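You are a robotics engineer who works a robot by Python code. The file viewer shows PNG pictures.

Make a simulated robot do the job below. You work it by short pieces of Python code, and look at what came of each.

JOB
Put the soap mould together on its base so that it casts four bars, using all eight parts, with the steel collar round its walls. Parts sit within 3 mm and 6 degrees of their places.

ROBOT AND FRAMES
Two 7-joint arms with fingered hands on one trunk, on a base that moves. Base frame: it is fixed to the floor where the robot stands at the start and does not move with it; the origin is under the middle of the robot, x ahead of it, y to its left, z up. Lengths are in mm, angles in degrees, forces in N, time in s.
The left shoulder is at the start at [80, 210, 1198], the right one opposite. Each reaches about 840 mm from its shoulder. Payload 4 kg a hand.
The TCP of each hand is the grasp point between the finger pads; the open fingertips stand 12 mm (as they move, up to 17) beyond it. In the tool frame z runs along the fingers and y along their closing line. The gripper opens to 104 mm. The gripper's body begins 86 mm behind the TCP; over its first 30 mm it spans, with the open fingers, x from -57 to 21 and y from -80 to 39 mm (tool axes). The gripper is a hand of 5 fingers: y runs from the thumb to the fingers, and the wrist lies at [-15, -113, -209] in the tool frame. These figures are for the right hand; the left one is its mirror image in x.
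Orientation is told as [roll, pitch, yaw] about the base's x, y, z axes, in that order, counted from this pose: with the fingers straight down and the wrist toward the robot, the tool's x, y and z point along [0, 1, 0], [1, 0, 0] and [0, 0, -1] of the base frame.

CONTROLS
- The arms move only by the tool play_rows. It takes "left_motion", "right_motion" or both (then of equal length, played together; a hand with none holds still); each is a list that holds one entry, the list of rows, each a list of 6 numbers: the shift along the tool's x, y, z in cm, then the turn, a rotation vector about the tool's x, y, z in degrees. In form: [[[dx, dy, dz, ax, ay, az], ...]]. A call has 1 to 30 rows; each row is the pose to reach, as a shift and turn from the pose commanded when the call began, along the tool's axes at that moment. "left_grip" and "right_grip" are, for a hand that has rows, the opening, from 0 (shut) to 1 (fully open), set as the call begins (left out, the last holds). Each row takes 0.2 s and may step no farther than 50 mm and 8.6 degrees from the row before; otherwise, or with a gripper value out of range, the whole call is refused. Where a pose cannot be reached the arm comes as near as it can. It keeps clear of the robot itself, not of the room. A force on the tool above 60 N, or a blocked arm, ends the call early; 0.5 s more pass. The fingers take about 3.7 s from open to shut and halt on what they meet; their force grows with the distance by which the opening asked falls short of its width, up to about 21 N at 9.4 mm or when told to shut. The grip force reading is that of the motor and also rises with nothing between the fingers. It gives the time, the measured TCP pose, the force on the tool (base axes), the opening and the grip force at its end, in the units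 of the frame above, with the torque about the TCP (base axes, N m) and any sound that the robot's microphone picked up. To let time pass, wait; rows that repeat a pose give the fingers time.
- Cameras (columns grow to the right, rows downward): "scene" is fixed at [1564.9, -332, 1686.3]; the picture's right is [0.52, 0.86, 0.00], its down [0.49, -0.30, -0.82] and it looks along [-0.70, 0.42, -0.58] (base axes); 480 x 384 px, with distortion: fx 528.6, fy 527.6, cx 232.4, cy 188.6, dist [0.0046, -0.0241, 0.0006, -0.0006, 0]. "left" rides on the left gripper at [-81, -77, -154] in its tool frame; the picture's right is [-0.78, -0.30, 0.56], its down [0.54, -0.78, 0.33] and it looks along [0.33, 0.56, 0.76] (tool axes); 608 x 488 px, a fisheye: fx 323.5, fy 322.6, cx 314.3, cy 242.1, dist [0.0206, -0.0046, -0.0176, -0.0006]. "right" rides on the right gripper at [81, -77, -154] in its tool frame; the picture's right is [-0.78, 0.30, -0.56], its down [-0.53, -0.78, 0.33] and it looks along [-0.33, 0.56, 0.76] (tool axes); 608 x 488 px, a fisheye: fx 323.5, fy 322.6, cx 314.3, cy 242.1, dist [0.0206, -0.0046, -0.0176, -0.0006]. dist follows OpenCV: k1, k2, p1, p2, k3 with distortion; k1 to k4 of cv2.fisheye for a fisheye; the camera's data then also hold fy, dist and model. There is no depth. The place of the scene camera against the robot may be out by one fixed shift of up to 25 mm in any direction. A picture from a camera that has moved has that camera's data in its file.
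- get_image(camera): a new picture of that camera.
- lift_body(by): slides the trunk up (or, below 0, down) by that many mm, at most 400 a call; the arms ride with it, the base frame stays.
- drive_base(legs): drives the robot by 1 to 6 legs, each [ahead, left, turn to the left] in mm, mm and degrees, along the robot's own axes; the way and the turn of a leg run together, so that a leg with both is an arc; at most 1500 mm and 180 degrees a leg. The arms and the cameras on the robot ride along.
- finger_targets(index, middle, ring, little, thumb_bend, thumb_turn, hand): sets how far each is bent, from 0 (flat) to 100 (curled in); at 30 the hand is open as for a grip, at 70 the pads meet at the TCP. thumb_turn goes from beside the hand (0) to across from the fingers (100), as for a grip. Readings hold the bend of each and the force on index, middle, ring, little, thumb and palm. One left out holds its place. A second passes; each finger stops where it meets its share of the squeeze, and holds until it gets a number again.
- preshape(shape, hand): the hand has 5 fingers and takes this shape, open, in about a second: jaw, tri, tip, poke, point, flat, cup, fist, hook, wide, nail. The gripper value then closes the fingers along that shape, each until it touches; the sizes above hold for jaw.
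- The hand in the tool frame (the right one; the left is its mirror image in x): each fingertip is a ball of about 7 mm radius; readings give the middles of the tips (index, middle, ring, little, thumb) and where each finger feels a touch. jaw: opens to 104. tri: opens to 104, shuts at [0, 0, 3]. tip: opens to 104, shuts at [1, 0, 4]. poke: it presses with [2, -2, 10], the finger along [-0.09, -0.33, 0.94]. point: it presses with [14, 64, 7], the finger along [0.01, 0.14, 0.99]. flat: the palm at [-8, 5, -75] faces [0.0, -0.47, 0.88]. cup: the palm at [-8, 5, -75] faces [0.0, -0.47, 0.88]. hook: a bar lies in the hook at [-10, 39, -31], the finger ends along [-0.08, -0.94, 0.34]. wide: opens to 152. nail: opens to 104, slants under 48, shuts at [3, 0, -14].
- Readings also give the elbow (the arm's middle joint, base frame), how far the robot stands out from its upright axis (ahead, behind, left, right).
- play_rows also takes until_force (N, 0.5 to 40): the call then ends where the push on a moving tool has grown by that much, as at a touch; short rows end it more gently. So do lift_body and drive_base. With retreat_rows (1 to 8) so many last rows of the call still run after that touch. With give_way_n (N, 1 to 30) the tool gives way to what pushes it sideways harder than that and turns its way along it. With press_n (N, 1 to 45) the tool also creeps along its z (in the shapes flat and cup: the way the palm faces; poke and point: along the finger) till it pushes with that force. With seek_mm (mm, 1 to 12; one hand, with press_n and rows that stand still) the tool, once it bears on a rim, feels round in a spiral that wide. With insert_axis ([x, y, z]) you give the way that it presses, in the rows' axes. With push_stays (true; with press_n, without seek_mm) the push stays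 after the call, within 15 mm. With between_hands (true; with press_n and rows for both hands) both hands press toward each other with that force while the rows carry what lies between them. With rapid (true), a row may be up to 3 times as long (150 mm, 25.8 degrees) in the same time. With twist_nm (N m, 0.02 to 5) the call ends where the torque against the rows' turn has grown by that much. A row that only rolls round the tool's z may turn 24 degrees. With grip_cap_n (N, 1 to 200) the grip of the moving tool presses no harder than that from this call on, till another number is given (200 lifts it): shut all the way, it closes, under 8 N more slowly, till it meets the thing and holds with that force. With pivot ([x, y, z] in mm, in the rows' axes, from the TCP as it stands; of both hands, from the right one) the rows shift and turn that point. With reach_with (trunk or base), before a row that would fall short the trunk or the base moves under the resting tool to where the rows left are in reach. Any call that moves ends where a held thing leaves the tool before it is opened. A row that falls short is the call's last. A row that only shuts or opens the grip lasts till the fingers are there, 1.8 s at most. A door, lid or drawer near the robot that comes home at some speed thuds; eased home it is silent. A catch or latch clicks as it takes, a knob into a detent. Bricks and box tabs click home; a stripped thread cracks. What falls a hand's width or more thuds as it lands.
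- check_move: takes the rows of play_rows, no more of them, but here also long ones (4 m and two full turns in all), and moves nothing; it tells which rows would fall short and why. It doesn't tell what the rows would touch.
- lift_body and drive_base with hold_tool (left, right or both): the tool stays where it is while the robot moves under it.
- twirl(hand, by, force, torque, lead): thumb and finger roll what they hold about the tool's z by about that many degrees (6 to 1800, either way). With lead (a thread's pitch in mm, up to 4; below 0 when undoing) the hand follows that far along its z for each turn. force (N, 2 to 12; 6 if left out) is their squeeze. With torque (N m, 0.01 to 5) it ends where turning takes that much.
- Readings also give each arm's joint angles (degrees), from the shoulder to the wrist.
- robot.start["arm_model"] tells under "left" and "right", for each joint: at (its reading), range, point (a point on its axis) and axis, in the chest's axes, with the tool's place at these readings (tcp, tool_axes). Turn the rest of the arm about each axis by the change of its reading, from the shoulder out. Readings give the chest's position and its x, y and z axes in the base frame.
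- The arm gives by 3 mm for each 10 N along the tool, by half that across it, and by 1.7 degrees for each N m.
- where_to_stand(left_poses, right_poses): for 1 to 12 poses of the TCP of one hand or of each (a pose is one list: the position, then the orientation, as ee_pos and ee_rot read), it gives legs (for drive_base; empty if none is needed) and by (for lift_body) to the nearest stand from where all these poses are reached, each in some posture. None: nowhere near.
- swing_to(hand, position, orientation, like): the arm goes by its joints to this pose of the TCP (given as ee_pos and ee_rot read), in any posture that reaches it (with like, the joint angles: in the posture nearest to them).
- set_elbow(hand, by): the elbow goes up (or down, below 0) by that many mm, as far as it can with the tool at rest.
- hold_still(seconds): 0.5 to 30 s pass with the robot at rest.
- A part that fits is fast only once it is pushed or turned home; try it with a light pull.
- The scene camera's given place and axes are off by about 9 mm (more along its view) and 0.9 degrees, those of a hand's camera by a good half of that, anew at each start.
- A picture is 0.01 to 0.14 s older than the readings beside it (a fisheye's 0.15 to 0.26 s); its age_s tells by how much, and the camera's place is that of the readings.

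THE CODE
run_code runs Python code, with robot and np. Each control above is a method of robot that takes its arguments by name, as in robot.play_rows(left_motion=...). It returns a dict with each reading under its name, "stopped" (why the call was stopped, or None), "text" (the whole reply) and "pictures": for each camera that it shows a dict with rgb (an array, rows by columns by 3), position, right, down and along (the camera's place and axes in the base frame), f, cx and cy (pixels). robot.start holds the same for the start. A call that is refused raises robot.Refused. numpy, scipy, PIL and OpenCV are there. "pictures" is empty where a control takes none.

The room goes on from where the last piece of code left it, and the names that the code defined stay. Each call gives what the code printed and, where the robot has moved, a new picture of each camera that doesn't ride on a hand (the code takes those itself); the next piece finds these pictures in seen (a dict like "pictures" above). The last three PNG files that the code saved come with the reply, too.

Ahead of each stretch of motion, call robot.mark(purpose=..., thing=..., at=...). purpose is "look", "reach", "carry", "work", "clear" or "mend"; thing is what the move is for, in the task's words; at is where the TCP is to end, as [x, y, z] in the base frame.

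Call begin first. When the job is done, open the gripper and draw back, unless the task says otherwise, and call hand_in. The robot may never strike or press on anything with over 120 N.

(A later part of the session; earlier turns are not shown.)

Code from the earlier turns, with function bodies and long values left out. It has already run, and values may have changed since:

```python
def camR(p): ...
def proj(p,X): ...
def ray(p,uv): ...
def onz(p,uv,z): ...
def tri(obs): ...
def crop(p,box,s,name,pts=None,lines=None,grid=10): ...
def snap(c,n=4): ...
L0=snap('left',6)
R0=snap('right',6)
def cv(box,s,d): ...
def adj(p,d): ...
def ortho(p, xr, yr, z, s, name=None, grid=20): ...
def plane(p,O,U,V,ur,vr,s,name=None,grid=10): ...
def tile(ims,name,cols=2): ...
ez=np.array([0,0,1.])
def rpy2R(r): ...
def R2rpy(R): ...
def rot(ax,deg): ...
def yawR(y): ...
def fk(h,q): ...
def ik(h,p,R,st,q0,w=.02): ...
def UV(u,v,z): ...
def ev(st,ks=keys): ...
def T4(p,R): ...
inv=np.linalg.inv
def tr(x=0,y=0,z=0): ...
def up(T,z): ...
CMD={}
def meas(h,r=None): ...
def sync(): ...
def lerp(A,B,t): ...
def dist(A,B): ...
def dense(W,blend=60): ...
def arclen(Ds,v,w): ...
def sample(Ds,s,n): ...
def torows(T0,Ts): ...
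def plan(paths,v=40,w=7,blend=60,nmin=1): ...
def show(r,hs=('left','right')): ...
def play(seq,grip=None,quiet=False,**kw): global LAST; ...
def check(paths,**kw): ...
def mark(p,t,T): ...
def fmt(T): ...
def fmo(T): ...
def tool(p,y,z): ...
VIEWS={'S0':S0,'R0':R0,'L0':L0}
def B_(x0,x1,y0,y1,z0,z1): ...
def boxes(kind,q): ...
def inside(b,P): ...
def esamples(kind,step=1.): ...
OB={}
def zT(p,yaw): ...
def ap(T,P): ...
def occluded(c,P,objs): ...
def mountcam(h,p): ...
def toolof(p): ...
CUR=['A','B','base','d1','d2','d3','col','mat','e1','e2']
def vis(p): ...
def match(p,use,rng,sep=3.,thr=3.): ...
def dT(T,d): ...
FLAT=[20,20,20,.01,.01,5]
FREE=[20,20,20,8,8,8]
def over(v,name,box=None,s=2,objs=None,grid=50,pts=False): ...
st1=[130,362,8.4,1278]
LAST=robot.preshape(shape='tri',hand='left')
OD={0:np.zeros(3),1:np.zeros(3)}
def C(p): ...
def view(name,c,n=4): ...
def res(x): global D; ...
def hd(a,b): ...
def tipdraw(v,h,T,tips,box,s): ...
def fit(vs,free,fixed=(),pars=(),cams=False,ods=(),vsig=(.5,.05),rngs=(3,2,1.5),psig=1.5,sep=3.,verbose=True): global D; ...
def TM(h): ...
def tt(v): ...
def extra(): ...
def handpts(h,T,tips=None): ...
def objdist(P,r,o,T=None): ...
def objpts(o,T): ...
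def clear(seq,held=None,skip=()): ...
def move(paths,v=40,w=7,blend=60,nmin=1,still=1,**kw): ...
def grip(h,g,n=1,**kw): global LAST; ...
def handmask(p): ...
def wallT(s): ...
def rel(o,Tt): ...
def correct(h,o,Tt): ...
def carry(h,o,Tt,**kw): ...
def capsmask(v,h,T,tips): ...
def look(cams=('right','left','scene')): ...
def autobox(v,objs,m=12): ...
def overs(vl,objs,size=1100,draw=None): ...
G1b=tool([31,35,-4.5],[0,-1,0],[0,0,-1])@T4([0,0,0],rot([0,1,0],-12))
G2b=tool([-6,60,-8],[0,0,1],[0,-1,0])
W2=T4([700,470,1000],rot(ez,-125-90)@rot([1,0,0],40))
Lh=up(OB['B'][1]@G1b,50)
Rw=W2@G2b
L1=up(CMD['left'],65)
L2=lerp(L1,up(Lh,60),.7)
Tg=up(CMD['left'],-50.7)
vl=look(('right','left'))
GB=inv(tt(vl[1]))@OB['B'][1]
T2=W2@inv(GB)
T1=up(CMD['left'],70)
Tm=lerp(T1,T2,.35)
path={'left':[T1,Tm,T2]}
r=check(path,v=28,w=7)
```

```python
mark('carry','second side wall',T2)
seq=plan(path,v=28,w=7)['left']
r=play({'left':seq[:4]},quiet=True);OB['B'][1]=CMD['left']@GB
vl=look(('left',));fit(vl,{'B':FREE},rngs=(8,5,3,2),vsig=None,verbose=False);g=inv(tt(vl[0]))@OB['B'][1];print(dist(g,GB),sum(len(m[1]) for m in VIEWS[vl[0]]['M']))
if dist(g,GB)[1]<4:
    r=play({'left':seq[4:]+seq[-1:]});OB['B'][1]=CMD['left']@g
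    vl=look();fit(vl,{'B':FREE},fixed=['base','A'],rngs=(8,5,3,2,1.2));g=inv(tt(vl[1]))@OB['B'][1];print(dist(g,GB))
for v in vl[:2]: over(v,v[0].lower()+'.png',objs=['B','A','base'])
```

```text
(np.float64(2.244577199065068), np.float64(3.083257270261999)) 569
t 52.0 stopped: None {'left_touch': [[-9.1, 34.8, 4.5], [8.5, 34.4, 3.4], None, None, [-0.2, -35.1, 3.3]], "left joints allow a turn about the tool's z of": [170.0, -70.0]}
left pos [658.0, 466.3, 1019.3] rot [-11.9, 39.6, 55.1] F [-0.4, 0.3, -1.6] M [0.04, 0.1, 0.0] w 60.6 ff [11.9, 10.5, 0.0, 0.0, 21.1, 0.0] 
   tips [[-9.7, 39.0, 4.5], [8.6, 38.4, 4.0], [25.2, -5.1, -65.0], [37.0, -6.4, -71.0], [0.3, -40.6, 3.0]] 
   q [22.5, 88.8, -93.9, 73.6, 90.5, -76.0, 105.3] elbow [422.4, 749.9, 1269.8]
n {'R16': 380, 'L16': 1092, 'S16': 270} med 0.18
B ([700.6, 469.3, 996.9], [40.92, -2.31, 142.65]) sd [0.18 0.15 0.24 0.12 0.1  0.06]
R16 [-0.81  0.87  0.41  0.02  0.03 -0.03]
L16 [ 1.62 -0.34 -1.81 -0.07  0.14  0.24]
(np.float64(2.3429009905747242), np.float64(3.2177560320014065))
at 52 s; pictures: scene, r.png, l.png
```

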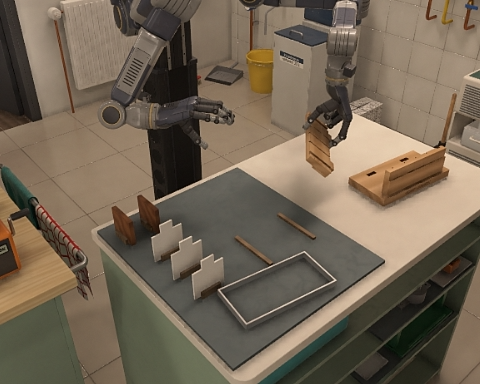

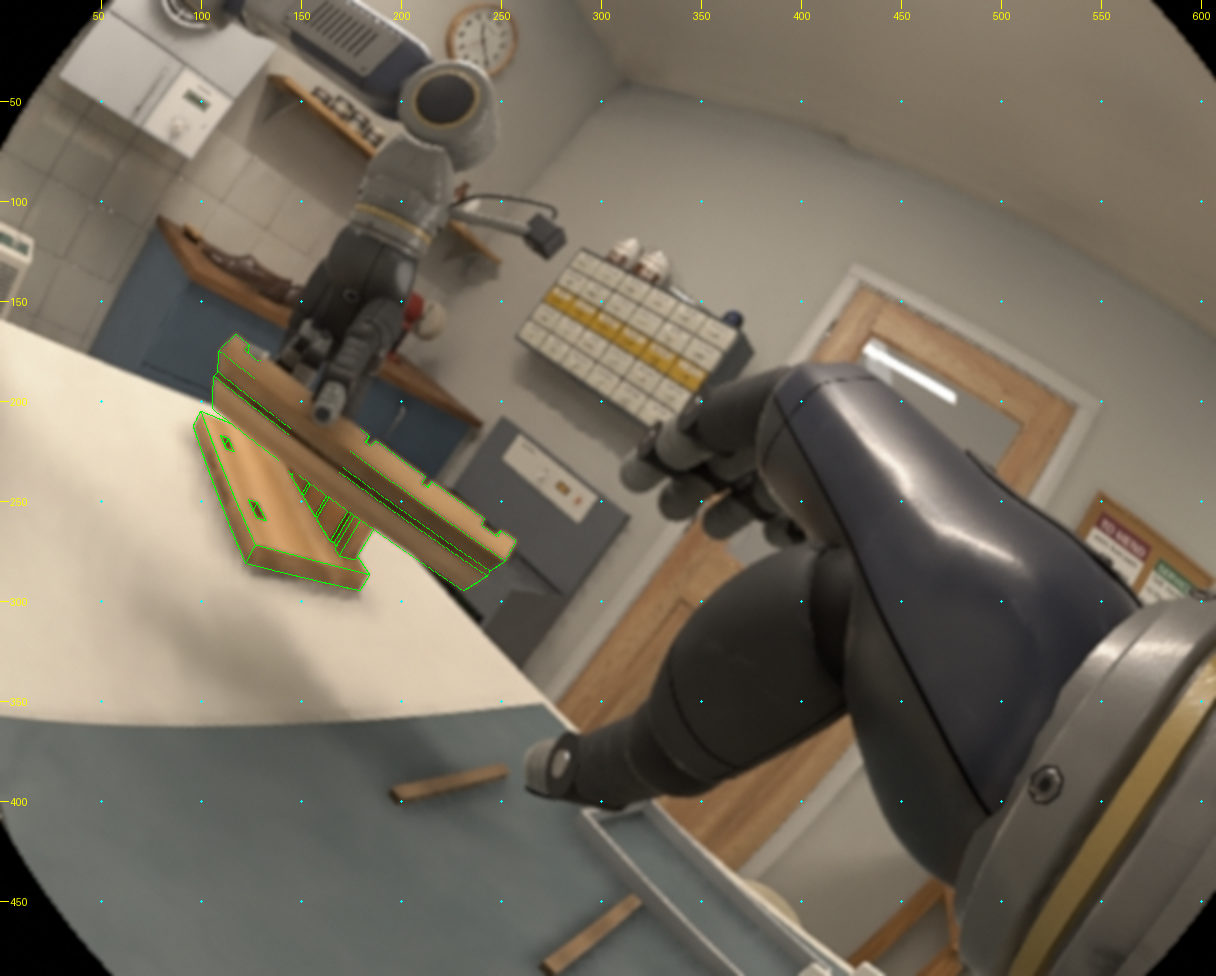

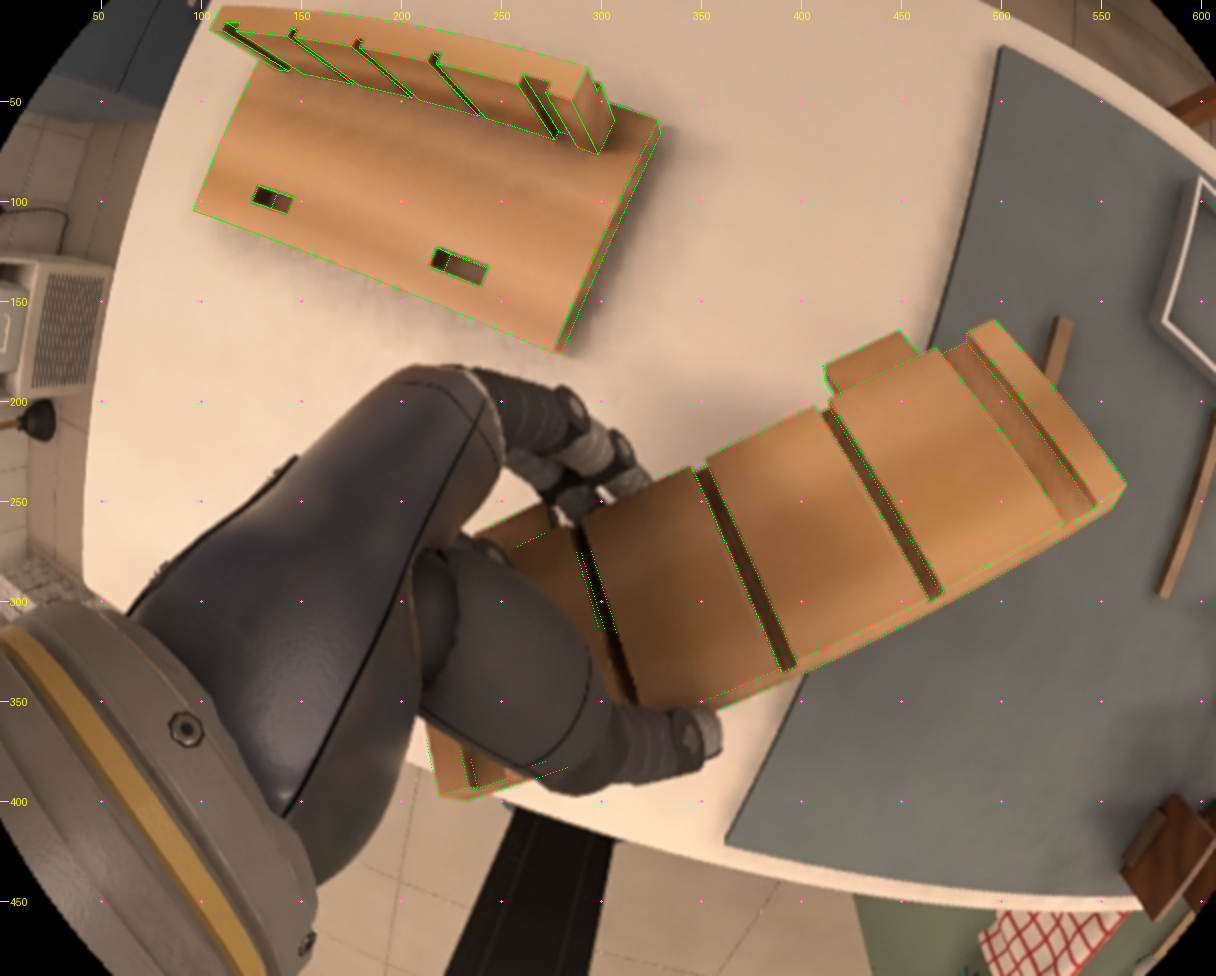

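```python
G2b=tool([-4.5,60,-8],[0,0,1],[0,-1,0]);Tr=OB['B'][1]@G2b
mark('reach','second side wall',Tr)
LAST=robot.preshape(shape='tri',hand='right')
print(fmt(CMD['right']),fmt(meas('right')),[tt(v)[:3,3].round(1) for v in('R13','R14','R16')])
CMD['right'][:3,3]=np.mean([tt(v)[:3,3] for v in('R13','R14','R16')]+[CMD['right'][:3,3]],0)
path={'right':[Tr@tr(0,0,-90),Tr]}
sv=LAST['right_fingertips'];LAST['right_fingertips']=[[9,27,4],[-9,27,4],[-25,-7,-55],[-37,-8,-62],[0,-28,3]];clear(plan(path,v=28,blend=45));LAST['right_fingertips']=sv
r=check(path,v=28,blend=45)
if 'every row' in r['text']:
    r=move(path,v=28,blend=45,grip={'right':.4})
    vl=look(('right','left'));fit(vl,{'B':FREE},fixed=['base','A'],rngs=(5,3,2,1.2));g=inv(OB['B'][1])@tt(vl[0]);print(fmo(g@inv(G2b)),g[:3,3].round(1))
    for v in vl[:2]: over(v,v[0].lower()+'.png',objs=['B','A','base'])
```

```text
([615.0, 190.0, 1090.0], [0.0, -50.0, 55.0]) ([614.1, 189.3, 1091.1], [-0.4, -50.1, 55.6]) [array([ 614.1,  188.3, 1090.3]), array([ 614.2,  189.5, 1089.8]), array([ 614.5,  188.9, 1089. ])]
clear 12 {'left-B': (-4.6, 11), 'hands': (14.3, 11), 'right-B': (4.9, 11)}
12 rows: every row is in reach
right fingertips at the last pose, as now bent (base frame): [[692.0, 463.0, 1072.0], [707.0, 453.0, 1072.0], [667.0, 374.0, 1060.0], [673.0, 362.0, 1063.0], [650.0, 398.0, 984.0]]
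t 57.2 stopped: None {'left_touch': [[-8.5, 34.4, 4.5], [9.4, 35.0, 4.5], None, None, [0.8, -35.1, 2.2]], "right joints allow a turn about the tool's z of": [40.0, -80.0]}
right pos [674.6, 426.9, 1031.1] rot [3.0, -48.8, 50.7] F [-0.7, 0.2, 0.1] M [-0.01, 0.05, 0.01] w 40.4 ff [0.0, 0.1, 0.1, 0.0, 0.1, 0.0] 
   tips [[8.6, 28.3, 4.1], [-8.9, 28.0, 3.8], [-25.5, -6.9, -56.1], [-36.4, -7.9, -62.3], [-0.4, -28.5, 3.4]] 
   q [-45.1, 86.5, 131.0, 96.4, 0.0, -95.9, -129.1] elbow [404.9, 413.8, 1273.9]
n {'R17': 443, 'L17': 968} med 0.18
B ([699.6, 470.9, 997.6], [40.12, -2.47, 142.71]) sd [0.17 0.14 0.22 0.1  0.08 0.05]
R17 [-1.69 -1.51 -0.35  0.07  0.03 -0.05]
L17 [ 0.33 -0.1  -1.3  -0.04 -0.1   0.08]
([0.6, 0.5, -1.7], [1.03, 0.6, -0.16]) [-3.8 60.7 -8.6]
at 57 s; pictures: scene, r.png, l.png
```

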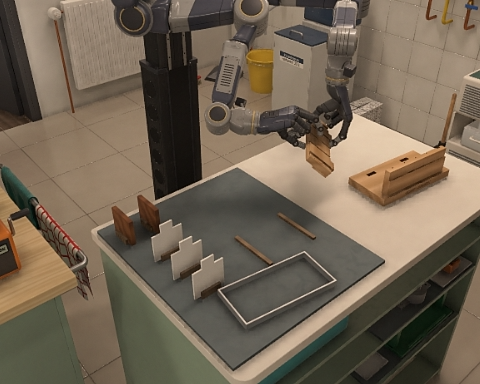

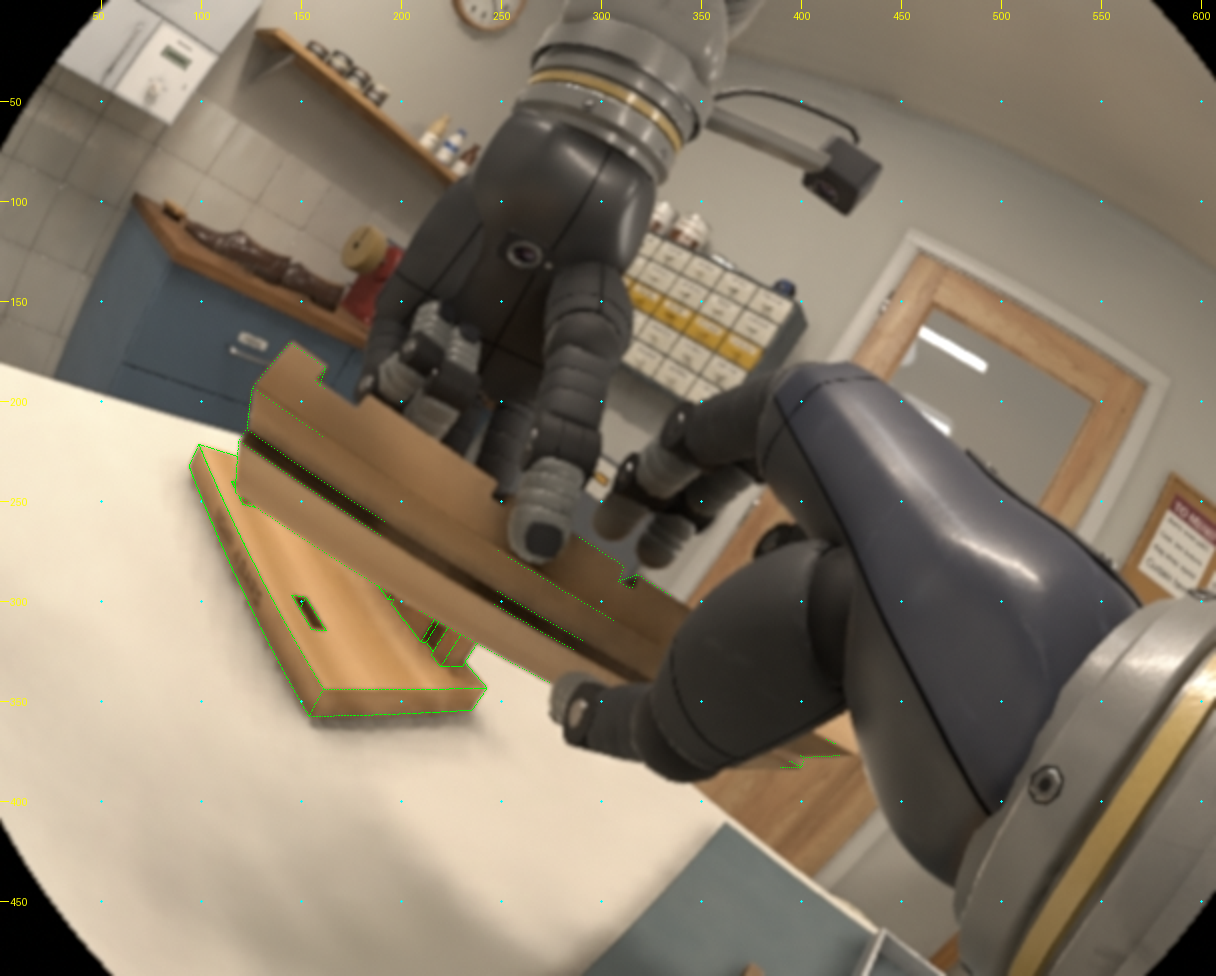

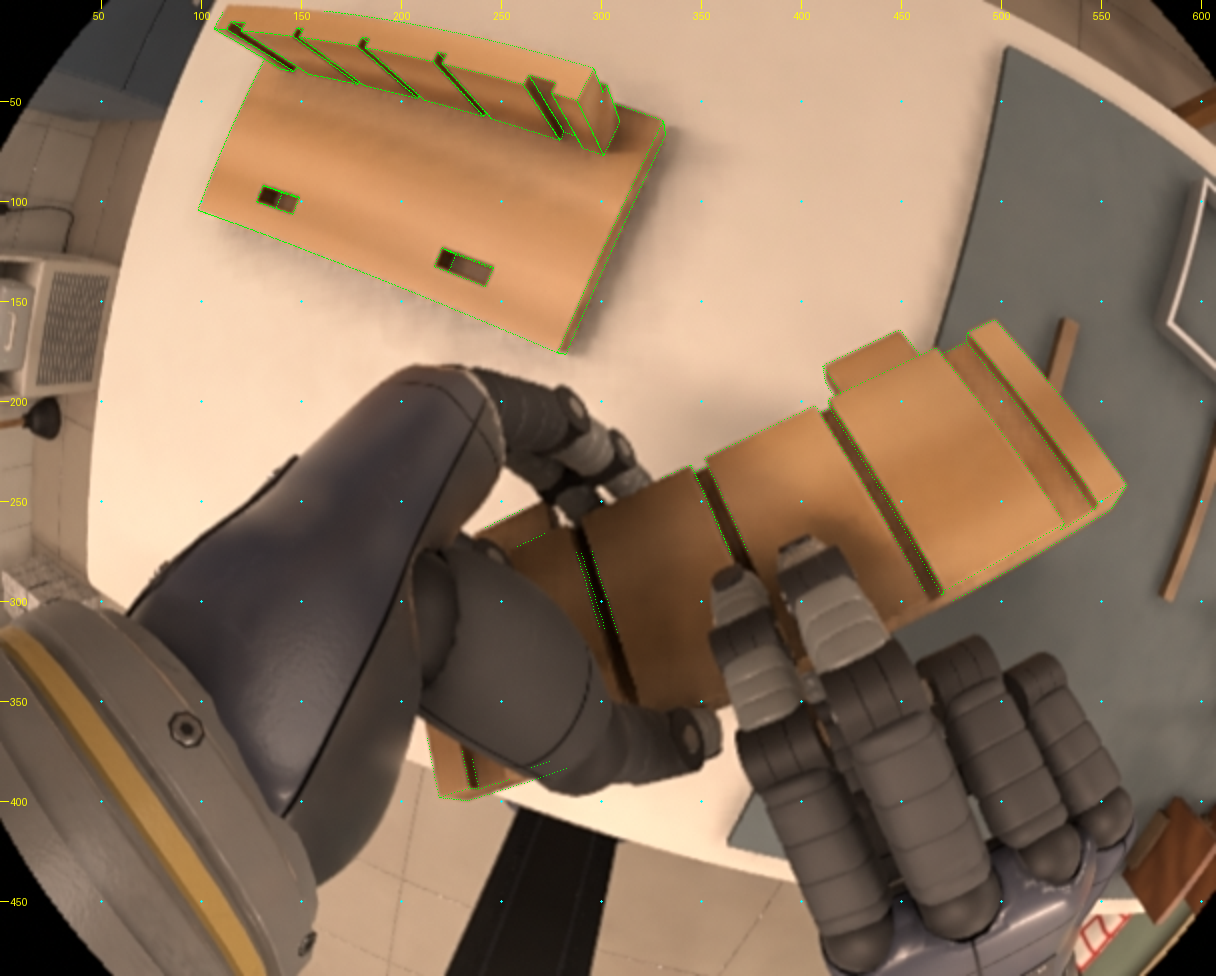

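```python
r=grip('right',0,2)
if r['right_finger forces'][4]>12 and min(r['right_finger forces'][:2])>2:
    mark('clear','second side wall',CMD['left']@tr(0,0,-70))
    r=grip('left',.8);show(r,['right'])
def slotT(y): return OB['base'][1]@T4([0,y,0],rot(ez,90))
def Gp(z,tilt): return T4([0,0,z],yawR(0))@T4([0,0,0],rot([0,1,0],-tilt))
print('wrist',ap(slotT(92)@Gp(60,20),np.array([-15,-113,-209.])))
ks={k:('right',T[:3,3],T[:3,:3]) for k,T in dict(near=up(wallT(-1),20)@G2b,e1=OB['e1'][1]@Gp(60,20),e2=OB['e2'][1]@Gp(60,20),E1=slotT(-92)@Gp(130,20),E2=slotT(92)@Gp(60,20),d1=OB['d1'][1]@Gp(130,20),d3=OB['d3'][1]@Gp(82,20),D3=slotT(43)@Gp(82,20),col=OB['col'][1]@Gp(0,0),COL=OB['base'][1]@Gp(45,0)).items()}
for u,v,hd in ((190,380,35),(190,380,45),(190,430,40)):
    c=UV(u,v,0); ev([c[0],c[1],hd,1278],ks)
```

```text
t 59.3 stopped: None {'left_mean force': [-0.4, -0.34, -2.66], 'left_touch': [[-8.2, 34.6, 4.1], [9.2, 35.0, 3.9], None, None, [1.4, -35.0, 3.5]], 'right_mean force': [0.26, 0.13, 0.7], 'right_touch': [[9.9, 7.5, 3.6], [-7.2, 6.4, 4.5], None, None, [-0.1, -10.5, 2.8]], "right joints allow a turn about the tool's z of": [40.0, -80.0]}
right pos [674.3, 425.9, 1030.6] rot [3.2, -49.0, 50.5] F [1.0, 0.2, 1.7] M [0.05, 0.0, -0.03] w 9.3 ff [11.3, 10.4, 0.0, 0.0, 20.0, 0.0] 
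   tips [[10.2, 10.5, 4.1], [-7.4, 10.0, 4.0], [-24.8, -7.9, -62.4], [-36.1, -8.6, -66.9], [0.8, -14.5, 1.9]] 
   q [-45.2, 86.6, 131.0, 96.5, 0.0, -95.9, -129.0] elbow [403.1, 417.7, 1274.1]
t 61.4 stopped: None {'left_mean force': [-0.3, -0.07, -0.73], 'right_mean force': [0.06, 0.07, 0.18], 'right_touch': [[8.5, 7.5, 3.5], [-6.3, 6.6, 4.7], None, None, [1.2, -9.7, 2.5]], "left joints allow a turn about the tool's z of": [170.0, -70.0]}
left pos [658.0, 463.7, 1020.6] rot [-12.4, 39.8, 55.0] F [-0.1, 0.1, 0.4] M [0.03, 0.0, 0.01] w 83.4 ff [0.0, 0.0, 0.0, 0.1, 0.0, 0.1] 
   tips [[-8.2, 47.3, 4.2], [9.2, 48.8, 3.9], [25.1, -6.7, -55.4], [37.3, -7.3, -62.4], [0.9, -48.3, 3.1]] 
   q [22.4, 88.3, -94.1, 73.8, 90.0, -75.5, 105.7] elbow [423.2, 748.5, 1271.4]
t 61.4 stopped: None {'left_mean force': [-0.3, -0.07, -0.73], 'right_mean force': [0.06, 0.07, 0.18], 'right_touch': [[8.5, 7.5, 3.5], [-6.3, 6.6, 4.7], None, None, [1.2, -9.7, 2.5]], "left joints allow a turn about the tool's z of": [170.0, -70.0]}
right pos [674.2, 426.4, 1030.4] rot [3.0, -48.9, 50.7] F [-0.3, -0.3, -0.7] M [-0.08, 0.0, -0.01] w 8.4 ff [9.9, 9.3, 0.1, 0.0, 20.7, 0.0] 
   tips [[8.6, 11.0, 4.1], [-8.2, 9.6, 3.3], [-24.7, -5.4, -64.9], [-37.1, -6.4, -70.8], [0.8, -14.5, 1.9]] 
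   q [-45.2, 86.6, 131.0, 96.4, 0.0, -95.7, -129.1] elbow [403.1, 417.7, 1274.1]
wrist [ 706.01785866  659.65083956 1143.72916176]
stand [ 132.  404.   35. 1278.]
near  r [-38.  51.  39.  64. -51. -74.  35.] 0 0 elbow [ 374.  493. 1076.] d 488
e1    r [ 107.   43.  -31.   67.   63. -115. -136.] 42 5 elbow [ 370.   93. 1045.] d 479
e2    r [ 107.   55.  -31.   45.   62. -115. -147.] 15 1 elbow [ 384.   49. 1093.] d 540
E1    r [  6.  43.   3.  77.  24. -88. -67.] 0 0 elbow [ 487.  371. 1046.] d 446
E2    r [-14.  59.  15.  35.   8. -57. -64.] 0 0 elbow [ 477.  467. 1107.] d 560
d1    r [ 40.  40.  51.  97.  -2. -90. -74.] 0 0 elbow [ 503.  276. 1039.] d 368
d3    r [ 41.  50.  42.  63. -11. -66. -62.] 0 0 elbow [ 541.  267. 1074.] d 490
D3    r [-13.  53.  16.  51.  10. -68. -66.] 0 0 elbow [ 469.  449. 1082.] d 524
col   r [ 39.  56.  43.  34. -14. -51. -35.] 0 0 elbow [ 562.  274. 1099.] d 563
COL   r [-24.  51.  22.  50. -42. -70.  42.] 0 0 elbow [ 427.  471. 1075.] d 527
stand [ 132.  404.   45. 1278.]
near  r [-35.  47.  47.  76. -52. -75.  28.] 0 0 elbow [ 362.  520. 1063.] d 450
e1    r [ 107.   44.  -11.   61.   46. -115. -147.] 78 11 elbow [ 427.  139. 1047.] d 497
e2    r [ 107.   58.    0.   34.   30. -115. -161.] 40 6 elbow [ 455.   95. 1103.] d 561
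E1    r [ 20.  38.   3.  85.  26. -92. -68.] 0 0 elbow [ 493.  386. 1031.] d 414
E2    r [ -7.  50.  19.  52.   7. -65. -65.] 0 0 elbow [ 470.  488. 1072.] d 523
d1    r [ 55.  43.  55.  94.  -2. -92. -81.] 0 0 elbow [ 537.  293. 1052.] d 378
d3    r [ 54.  52.  47.  63. -11. -68. -69.] 0 0 elbow [ 567.  291. 1082.] d 490
D3    r [ -5.  46.  21.  64.   9. -74. -68.] 0 0 elbow [ 464.  472. 1057.] d 488
col   r [ 51.  56.  48.  37. -14. -54. -42.] 0 0 elbow [ 580.  303. 1098.] d 556
COL   r [-24.  46.  39.  63. -47. -70.  33.] 0 0 elbow [ 404.  508. 1060.] d 490
stand [ 125.  453.   40. 1278.]
near  r [-37.  44.  47.  79. -48. -76.  24.] 0 0 elbow [ 356.  541. 1054.] d 436
e1    r [ 107.   52.  -21.   48.   52. -115. -149.] 47 5 elbow [ 405.  133. 1078.] d 533
e2    r [ 105.   73.   -0.    8.   28. -111. -168.] 0 0 elbow [ 441.   89. 1169.] d 596
E1    r [ 24.  39.  -4.  84.  32. -92. -69.] 0 0 elbow [ 490.  391. 1032.] d 417
E2    r [ -8.  48.  19.  55.  10. -68. -69.] 0 0 elbow [ 460.  506. 1065.] d 514
d1    r [ 56.  47.  52.  86.  -3. -89. -83.] 0 0 elbow [ 531.  300. 1065.] d 412
d3    r [ 56.  56.  44.  53. -11. -64. -70.] 0 0 elbow [ 560.  292. 1100.] d 520
D3    r [ -6.  45.  21.  66.  12. -77. -72.] 0 0 elbow [ 456.  492. 1053.] d 482
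col   r [ 54.  62.  45.  23. -15. -48. -42.] 0 0 elbow [ 576.  293. 1123.] d 581
COL   r [-25.  44.  38.  67. -43. -70.  28.] 0 0 elbow [ 395.  528. 1052.] d 479
at 61 s; pictures: scene
```

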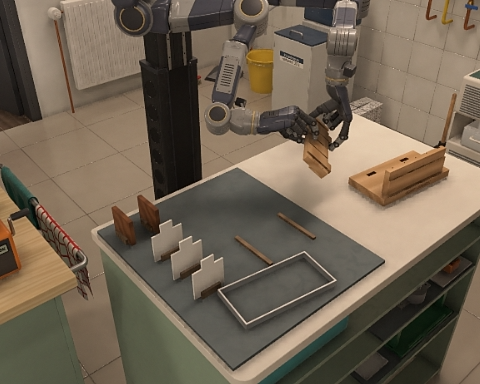

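```python
nB=OB['B'][1][:3,2]
La=tr(*(nB*22))@CMD['left'];Lb=La@tr(10,0,-55)
r=move({'left':[La,Lb]},v=22)
vl=look(('right','left'));fit(vl,{'B':FREE},fixed=['base','A'],rngs=(8,5,3,2,1.2));GB=inv(tt(vl[0]))@OB['B'][1];print(fmo(inv(GB)@inv(G2b)),inv(GB)[:3,3].round(1))
def leg(x,y,hd):
    c=LAST['robot x, y, heading'];t=hd-c[2];d=rot(ez,-c[2]-t/2)@np.array([x-c[0],y-c[1],0]);d/=np.sinc(t/360);return [float(d[0]),float(d[1]),float(t)]
mark('carry','second side wall',wallT(-1)@inv(GB))
r=robot.drive_base(legs=[leg(127,408,40)]);LAST=r;show(r);print(r['robot x, y, heading']);sync();STAND=2;OD[2]=np.zeros(3);st2=[*r['robot x, y, heading'],1278]
OB['B'][1]=CMD['right']@GB
vl=look();fit(vl,{'B':FREE},fixed=['base','A'],rngs=(8,5,3,2,1.2),ods=[2]);g=inv(tt(vl[0]))@OB['B'][1];print(dist(g,GB))
for v in vl[:2]: over(v,v[0].lower()+'.png',objs=['B','A','base'])
def camof(h,T):
    p=dict(L0 if h=='left' else R0);M=T@TM(h);p['position']=M[:3,3];p['right'],p['down'],p['along']=M[:3,:3].T;return p
cor=ap(OB['base'][1],np.array([[-65,-130,0],[65,-130,70],[-65,130,0],[65,130,70],[0,-90,150],[0,90,150.]]))
for p_,y_,pt in(((620,880,1010),0,-35),((620,880,1010),-10,-35),((610,880,1010),-10,-25),((630,900,1000),-15,-30)):
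    T=T4(p_,rpy2R([0,pt,y_]));q=camof('left',T);print(p_,y_,pt,q['position'].round(),proj(q,cor).round().tolist());ev(st2,{'park':('left',T[:3,3],T[:3,:3])})
```

```text
t 63.0 stopped: None {'right_touch': [[9.8, 6.9, 4.5], [-7.7, 5.6, 4.4], None, None, [1.4, -9.7, 3.5]], "left joints allow a turn about the tool's z of": [160.0, -60.0]}
left pos [667.8, 515.2, 1076.2] rot [-12.4, 39.8, 55.0] F [-0.8, -0.4, -0.6] M [0.01, 0.01, -0.02] w 83.4 ff [0.0, 0.1, 0.0, 0.0, 0.0, 0.0] 
   tips [[-8.2, 47.3, 4.2], [9.2, 48.8, 3.9], [25.1, -6.7, -55.4], [37.3, -7.3, -62.4], [0.9, -48.3, 3.1]] 
   q [27.7, 92.9, -89.4, 71.5, 94.4, -81.5, 98.1] elbow [406.8, 772.8, 1297.8]
n {'R18': 578, 'L18': 829} med 0.17
B ([699.5, 467.6, 992.8], [43.27, -1.89, 139.82]) sd [0.18 0.21 0.24 0.09 0.08 0.06]
R18 [-0.57  0.38 -0.7  -0.01  0.05 -0.07]
L18 [ 0.23  0.53 -0.49 -0.07 -0.06  0.03]
([1.3, 1.2, 2.3], [-1.85, 2.11, 2.27]) [-5.9 60.6 -7.4]
t 65.4 stopped: None {'right_touch': [[10.0, 6.3, 3.2], [-8.6, 6.3, 3.9], None, None, [1.2, -9.6, 2.9]]}
left pos [503.4, 822.4, 1075.0] rot [-12.6, 39.6, 86.6] F [0.2, 0.7, 0.3] M [0.03, -0.02, 0.0] w 83.4 ff [0.1, 0.1, 0.0, 0.0, 0.1, 0.0] 
   tips [[-8.2, 47.3, 4.2], [9.2, 48.8, 3.9], [25.1, -6.7, -55.4], [37.3, -7.3, -62.4], [0.9, -48.3, 3.1]] 
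   q [27.7, 92.9, -89.4, 71.6, 94.3, -81.5, 98.1] elbow [146.2, 900.8, 1298.6]
right pos [554.0, 750.7, 1029.7] rot [2.9, -48.8, 82.4] F [0.0, -0.3, 0.6] M [-0.03, -0.01, 0.0] w 8.3 ff [11.3, 8.5, 0.0, 0.1, 21.3, 0.0] 
   tips [[9.7, 10.3, 4.3], [-8.2, 9.6, 3.3], [-24.7, -5.4, -64.9], [-37.1, -6.4, -70.8], [1.1, -15.6, 2.9]] 
   q [-45.0, 85.9, 131.4, 95.8, 0.3, -95.7, -129.5] elbow [332.8, 598.1, 1274.7]
[124.8, 404.8, 40.2]
n {'R19': 595, 'L19': 730, 'S19': 240} med 0.15
B ([553.9, 797.4, 992.5], [43.42, -2.2, 172.04]) sd [0.22 0.3  0.26 0.1  0.07 0.09]
R19 [-0.94  0.68 -0.68 -0.05  0.02 -0.04]
L19 [ 0.26 -0.66 -0.46  0.01 -0.09 -0.05]
OD 2 [-0.71 -1.02 -0.19]
(np.float64(1.0588069201742776), np.float64(0.8873596898446977))
(620, 880, 1010) 0 -35 [ 469.  801. 1094.] [[651.0, 157.0], [564.0, 86.0], [474.0, 304.0], [406.0, 199.0], [545.0, 36.0], [409.0, 128.0]]
stand [ 125.  405.   40. 1278.]
park  l [ 28.  49. -59.  67.  74. -28. -36.] 0 0 elbow [ 118.  825. 1073.] d 480
(620, 880, 1010) -10 -35 [ 458.  828. 1094.] [[613.0, 151.0], [523.0, 97.0], [458.0, 304.0], [380.0, 214.0], [505.0, 50.0], [384.0, 141.0]]
stand [ 125.  405.   40. 1278.]
park  l [ 20.  47. -40.  58.  84. -44. -59.] 0 0 elbow [ 145.  805. 1064.] d 506
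(610, 880, 1010) -10 -25 [ 465.  825. 1119.] [[590.0, 126.0], [500.0, 67.0], [440.0, 275.0], [359.0, 185.0], [485.0, 24.0], [364.0, 118.0]]
stand [ 125.  405.   40. 1278.]
park  l [ 23.  54. -51.  59.  78. -47. -44.] 0 0 elbow [ 144.  835. 1094.] d 502
(630, 900, 1000) -15 -30 [ 472.  861. 1097.] [[595.0, 124.0], [502.0, 76.0], [460.0, 278.0], [369.0, 194.0], [488.0, 28.0], [376.0, 116.0]]
stand [ 125.  405.   40. 1278.]
park  l [ 14.  55. -32.  43.  84. -53. -67.] 0 0 elbow [ 182.  813. 1092.] d 544
at 65 s; pictures: scene, r.png, l.png
```

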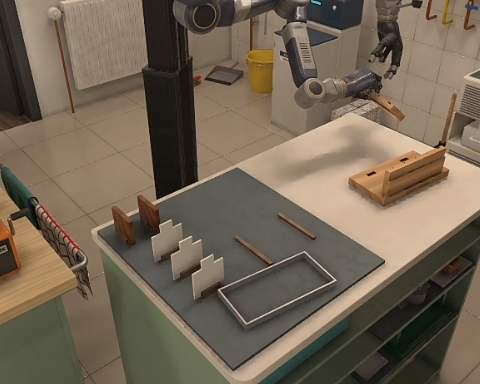

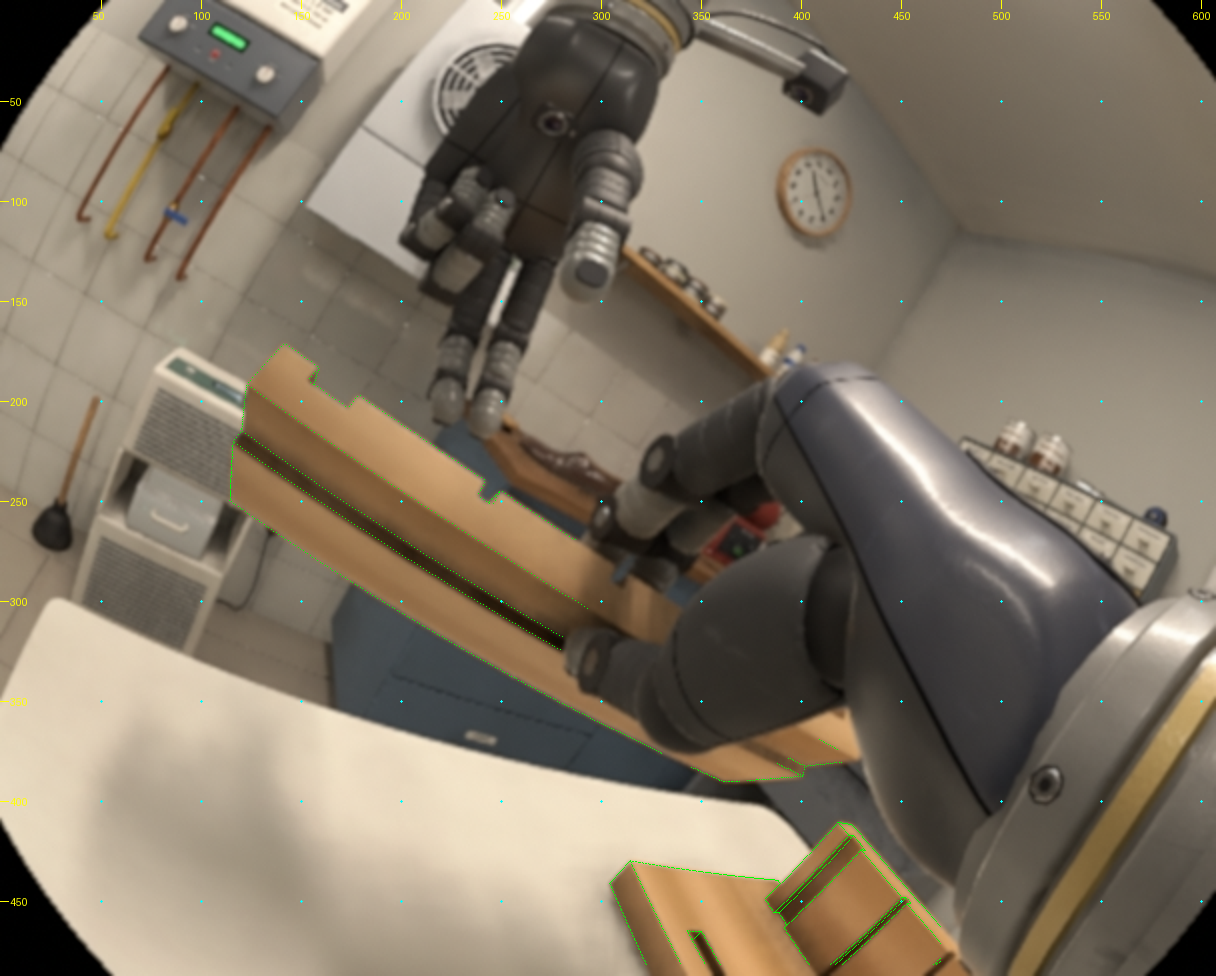

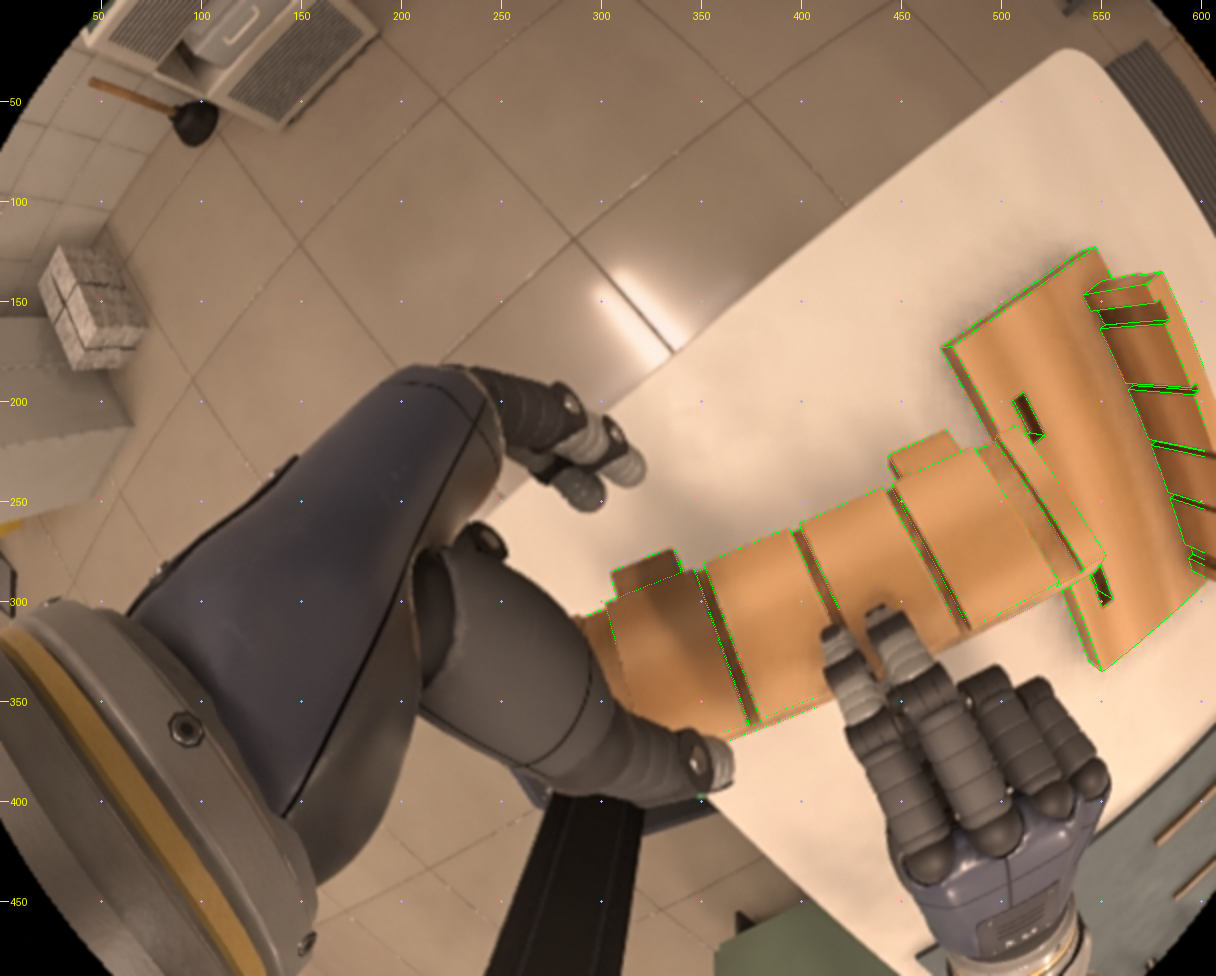

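```python
for h,v in(('right','R19'),('left','L19')): CMD[h]=lerp(tt(v),meas(h),.3)
GB=inv(tt('R19'))@OB['B'][1];OB['B'][1]=CMD['right']@GB
Lp=T4([620,890,1010],rpy2R([0,-35,-14]))
Th=up(wallT(-1),15+13)@inv(GB);print(fmt(Th))
Lm=lerp(CMD['left'],Lp,.5);Lm[:3,3]=[520,930,1080]
T1=lerp(CMD['right'],Th,.75);T1[:3,3]=[670,680,1030]
path={'right':[T1,up(Th,45),Th],'left':[Lm,Lp]};clear(plan(path,v=25,w=6.5),('right','B',GB));r=check(path,v=25,w=6.5)
```

```text
([720.5, 675.3, 971.2], [1.4, -2.1, 4.3])
clear 21 {'held-base': (13.0, 20), 'held-table': (27.2, 20)}
21 rows: every row is in reach
left fingertips at the last pose, as now bent (base frame): [[658.0, 871.0, 1035.0], [663.0, 888.0, 1035.0], [589.0, 922.0, 1052.0], [587.0, 935.0, 1057.0], [582.0, 898.0, 980.0]]
right fingertips at the last pose, as now bent (base frame): [[730.0, 687.0, 968.0], [732.0, 669.0, 968.0], [716.0, 649.0, 1035.0], [715.0, 637.0, 1041.0], [706.0, 676.0, 968.0]]
at 65 s; pictures: scene
```

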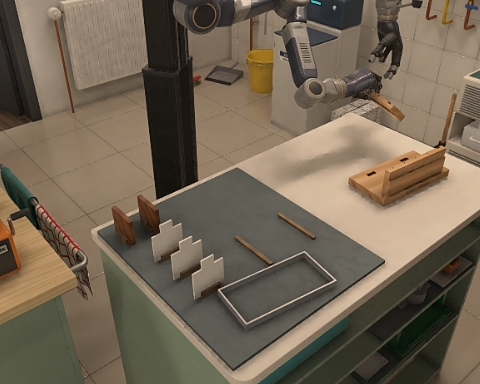

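```python
r=move(path,v=25,w=6.5,still=2);OB['B'][1]=CMD['right']@GB
vl=look();fit(vl,{'B':FREE},fixed=['base','A'],rngs=(8,5,3,2,1.2));rel('B',wallT(-1));overs(vl,['A','B','base'])
```

```text
t 72.9 stopped: None {'left_mean force': [-0.14, -0.23, -0.13], 'right_mean force': [-0.36, -0.01, 0.08], 'right_touch': [[7.7, 6.0, 3.9], [-8.7, 6.0, 4.0], None, None, [-0.3, -10.1, 3.5]], "left joints allow a turn about the tool's z of": [40.0, -10.0], "right joints allow a turn about the tool's z of": [80.0, -140.0]}
right pos [721.6, 675.2, 970.6] rot [1.8, -2.2, 4.3] F [-0.5, 0.7, -0.6] M [0.0, -0.01, 0.0] w 8.2 ff [11.6, 10.0, 0.0, 0.0, 20.1, 0.0] 
   tips [[7.5, 9.8, 4.5], [-9.5, 10.8, 4.0], [-24.7, -5.4, -64.9], [-37.1, -6.4, -70.8], [-0.3, -15.3, 2.9]] 
   q [-38.2, 48.3, 47.7, 73.5, -50.8, -70.7, 26.8] elbow [352.2, 510.3, 1073.5]
left pos [619.1, 887.9, 1009.1] rot [-0.3, -35.1, -13.8] F [0.7, 0.3, 0.2] M [0.03, 0.01, 0.0] w 83.4 ff [0.0, 0.1, 0.0, 0.0, 0.0, 0.0] 
   tips [[-8.2, 47.3, 4.2], [9.2, 48.8, 3.9], [25.1, -6.7, -55.4], [37.3, -7.3, -62.4], [0.9, -48.3, 3.1]] 
   q [27.1, 56.9, -62.5, 52.8, 110.7, -39.1, -68.9] elbow [130.3, 850.0, 1112.6]
n {'R20': 894, 'L20': 656, 'S20': 238} med 0.17
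B ([726.0, 683.0, 908.7], [91.91, 0.48, 95.55]) sd [0.11 0.13 0.16 0.09 0.09 0.06]
R20 [-0.86 -1.77 -0.48  0.07 -0.02 -0.06]
L20 [-1.7   1.03 -0.14 -0.09 -0.08  0.06]
B rel to place: d [-1.43  1.43 26.55] rot [-0.52  1.9   3.02]
at 73 s; pictures: scene, r.png, l.png, s.png
```

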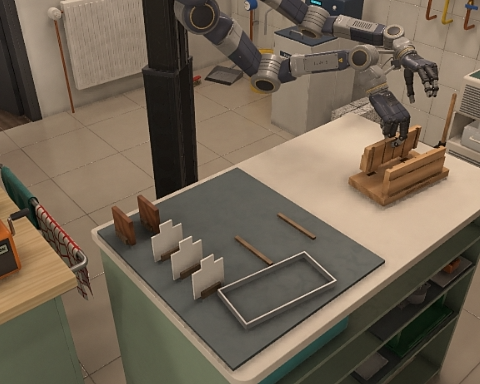

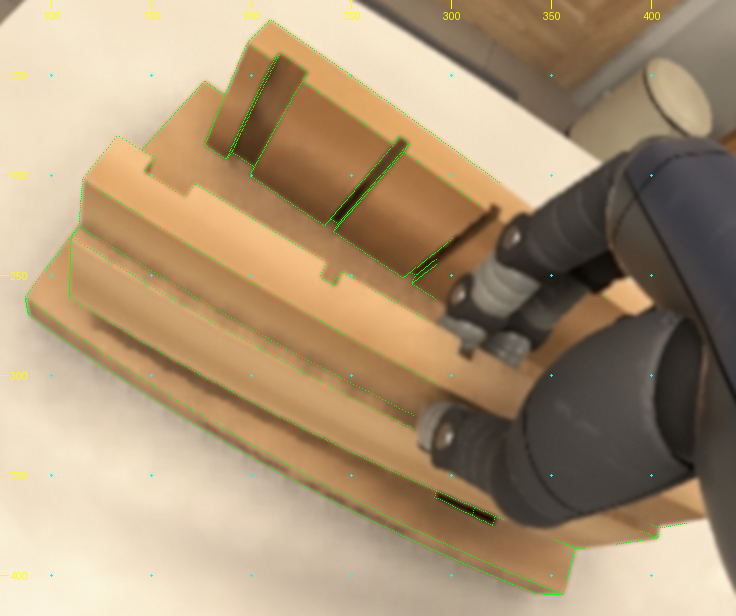

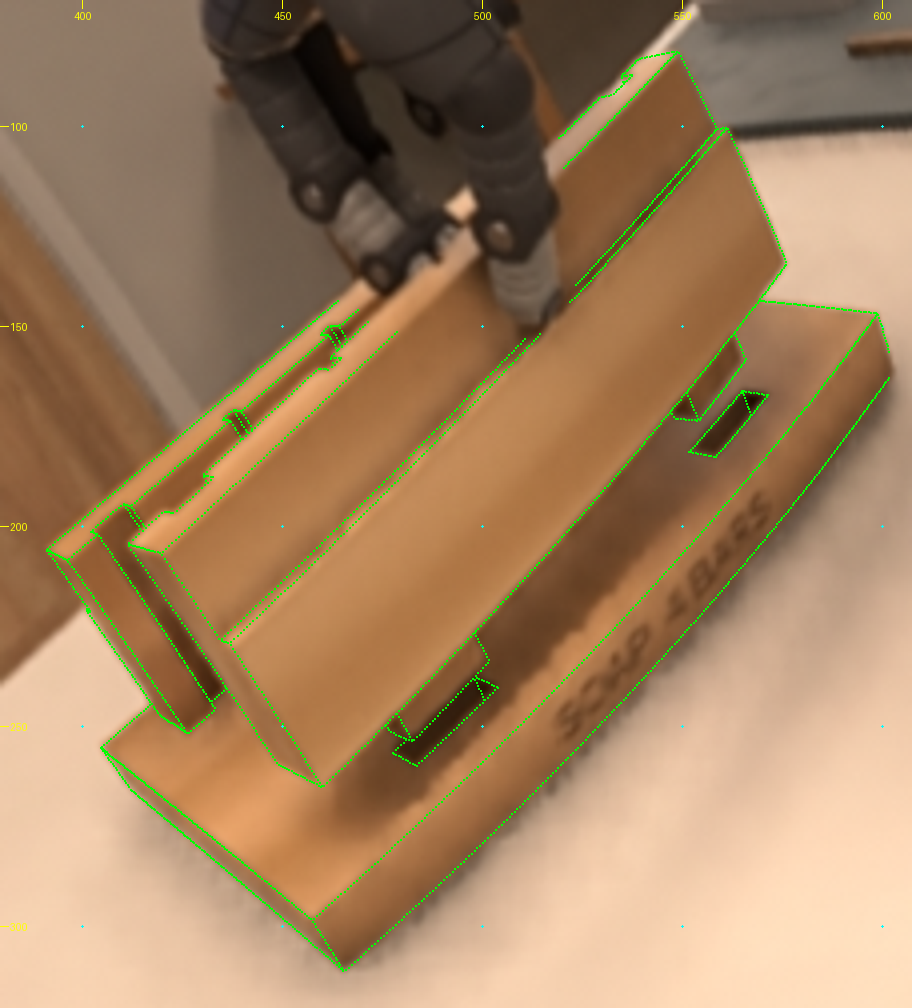

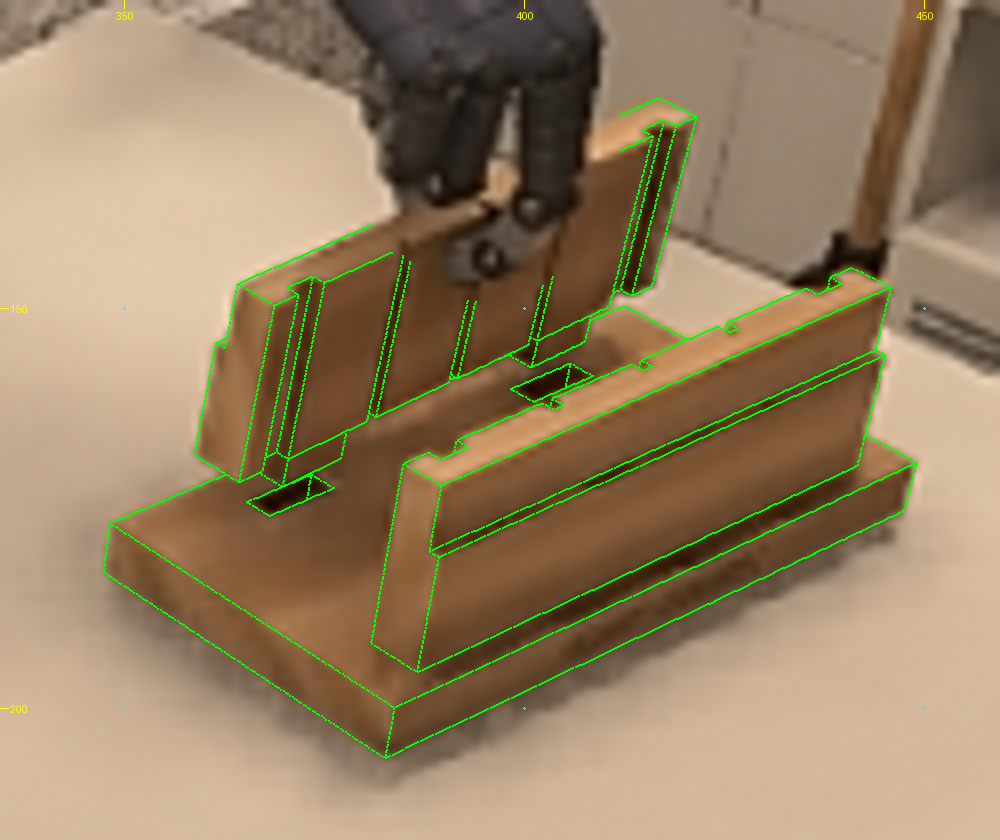

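```python
fit(vl,{'B':FREE,'A':[.7,.7,.3,.1,.4,.3]},fixed=['base'],rngs=(1.5,1.2),pars=['T1','Hs','t0','t1','mt','mq','mw','tw','tl','gw'],psig=.5);rel('B',wallT(-1));rel('A',wallT(1))
def wallT(s):
    n=np.array([-s,0,0.]);return OB['base'][1]@T4([s*35.1,0,0],np.array([np.cross(ez,n),ez,n]).T)
r=carry('right','B',up(wallT(-1),18),v=6,w=1.5,still=2)
vl=look();fit(vl,{'B':FREE},fixed=['base','A'],rngs=(5,3,2,1.2));rel('B',wallT(-1));overs(vl[1:2],['A','B','base'])
```

```text
n {'R20': 912, 'L20': 657, 'S20': 232} med 0.16
B ([726.3, 682.9, 908.6], [91.63, 0.48, 95.58]) sd [0.23 0.15 0.17 0.09 0.18 0.06]
A ([798.1, 684.4, 882.8], [90.61, -0.05, -87.38]) sd [0.18 0.13 0.15 0.08 0.14 0.11]
T1=20.27(0.19), Hs=45.74(0.32), t0=3.20(0.50), t1=12.40(0.39), mt=10.38(0.38), mq=42.67(0.23), mw=31.20(0.50), tw=29.93(0.47), tl=14.60(0.35), gw=4.60(0.27)
R20 [-1.09 -1.67 -0.07  0.07 -0.03 -0.06]
L20 [-1.52  1.12  0.08 -0.1  -0.07  0.05]
B rel to place: d [-1.26  1.4  26.44] rot [-0.52  1.62  3.05]
A rel to place: d [ 0.78 -0.34  0.6 ] rot [-0.04 -0.6   0.09]
t 74.4 stopped: None {'left_mean force': [0.41, 0.09, -0.14], 'right_mean force': [0.04, -0.23, 0.07], 'right_touch': [[8.1, 6.2, 3.5], [-8.8, 5.6, 3.3], None, None, [0.2, -9.3, 2.7]], "right joints allow a turn about the tool's z of": [80.0, -140.0]}
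right pos [721.0, 674.6, 960.8] rot [2.0, -3.3, 1.6] F [0.0, -0.3, 0.5] M [0.0, -0.02, -0.02] w 8.2 ff [11.6, 10.2, 0.0, 0.0, 20.2, 0.0] 
   tips [[7.5, 9.8, 4.5], [-9.5, 10.8, 4.0], [-24.7, -5.4, -64.9], [-37.1, -6.4, -70.8], [-0.3, -15.3, 2.9]] 
   q [-39.1, 46.8, 47.7, 73.1, -52.7, -69.4, 31.7] elbow [344.6, 504.9, 1068.9]
n {'R21': 950, 'L21': 594, 'S21': 229} med 0.16
B ([726.7, 681.3, 899.0], [90.53, 0.19, 92.9]) sd [0.1  0.13 0.16 0.09 0.09 0.06]
R21 [-2.36 -0.36 -0.03  0.04 -0.02 -0.08]
L21 [-1.6   1.04 -0.23 -0.09 -0.06  0.06]
B rel to place: d [-0.7  -0.23 16.82] rot [-0.19  0.53  0.37]
at 74 s; pictures: scene, l.png
```

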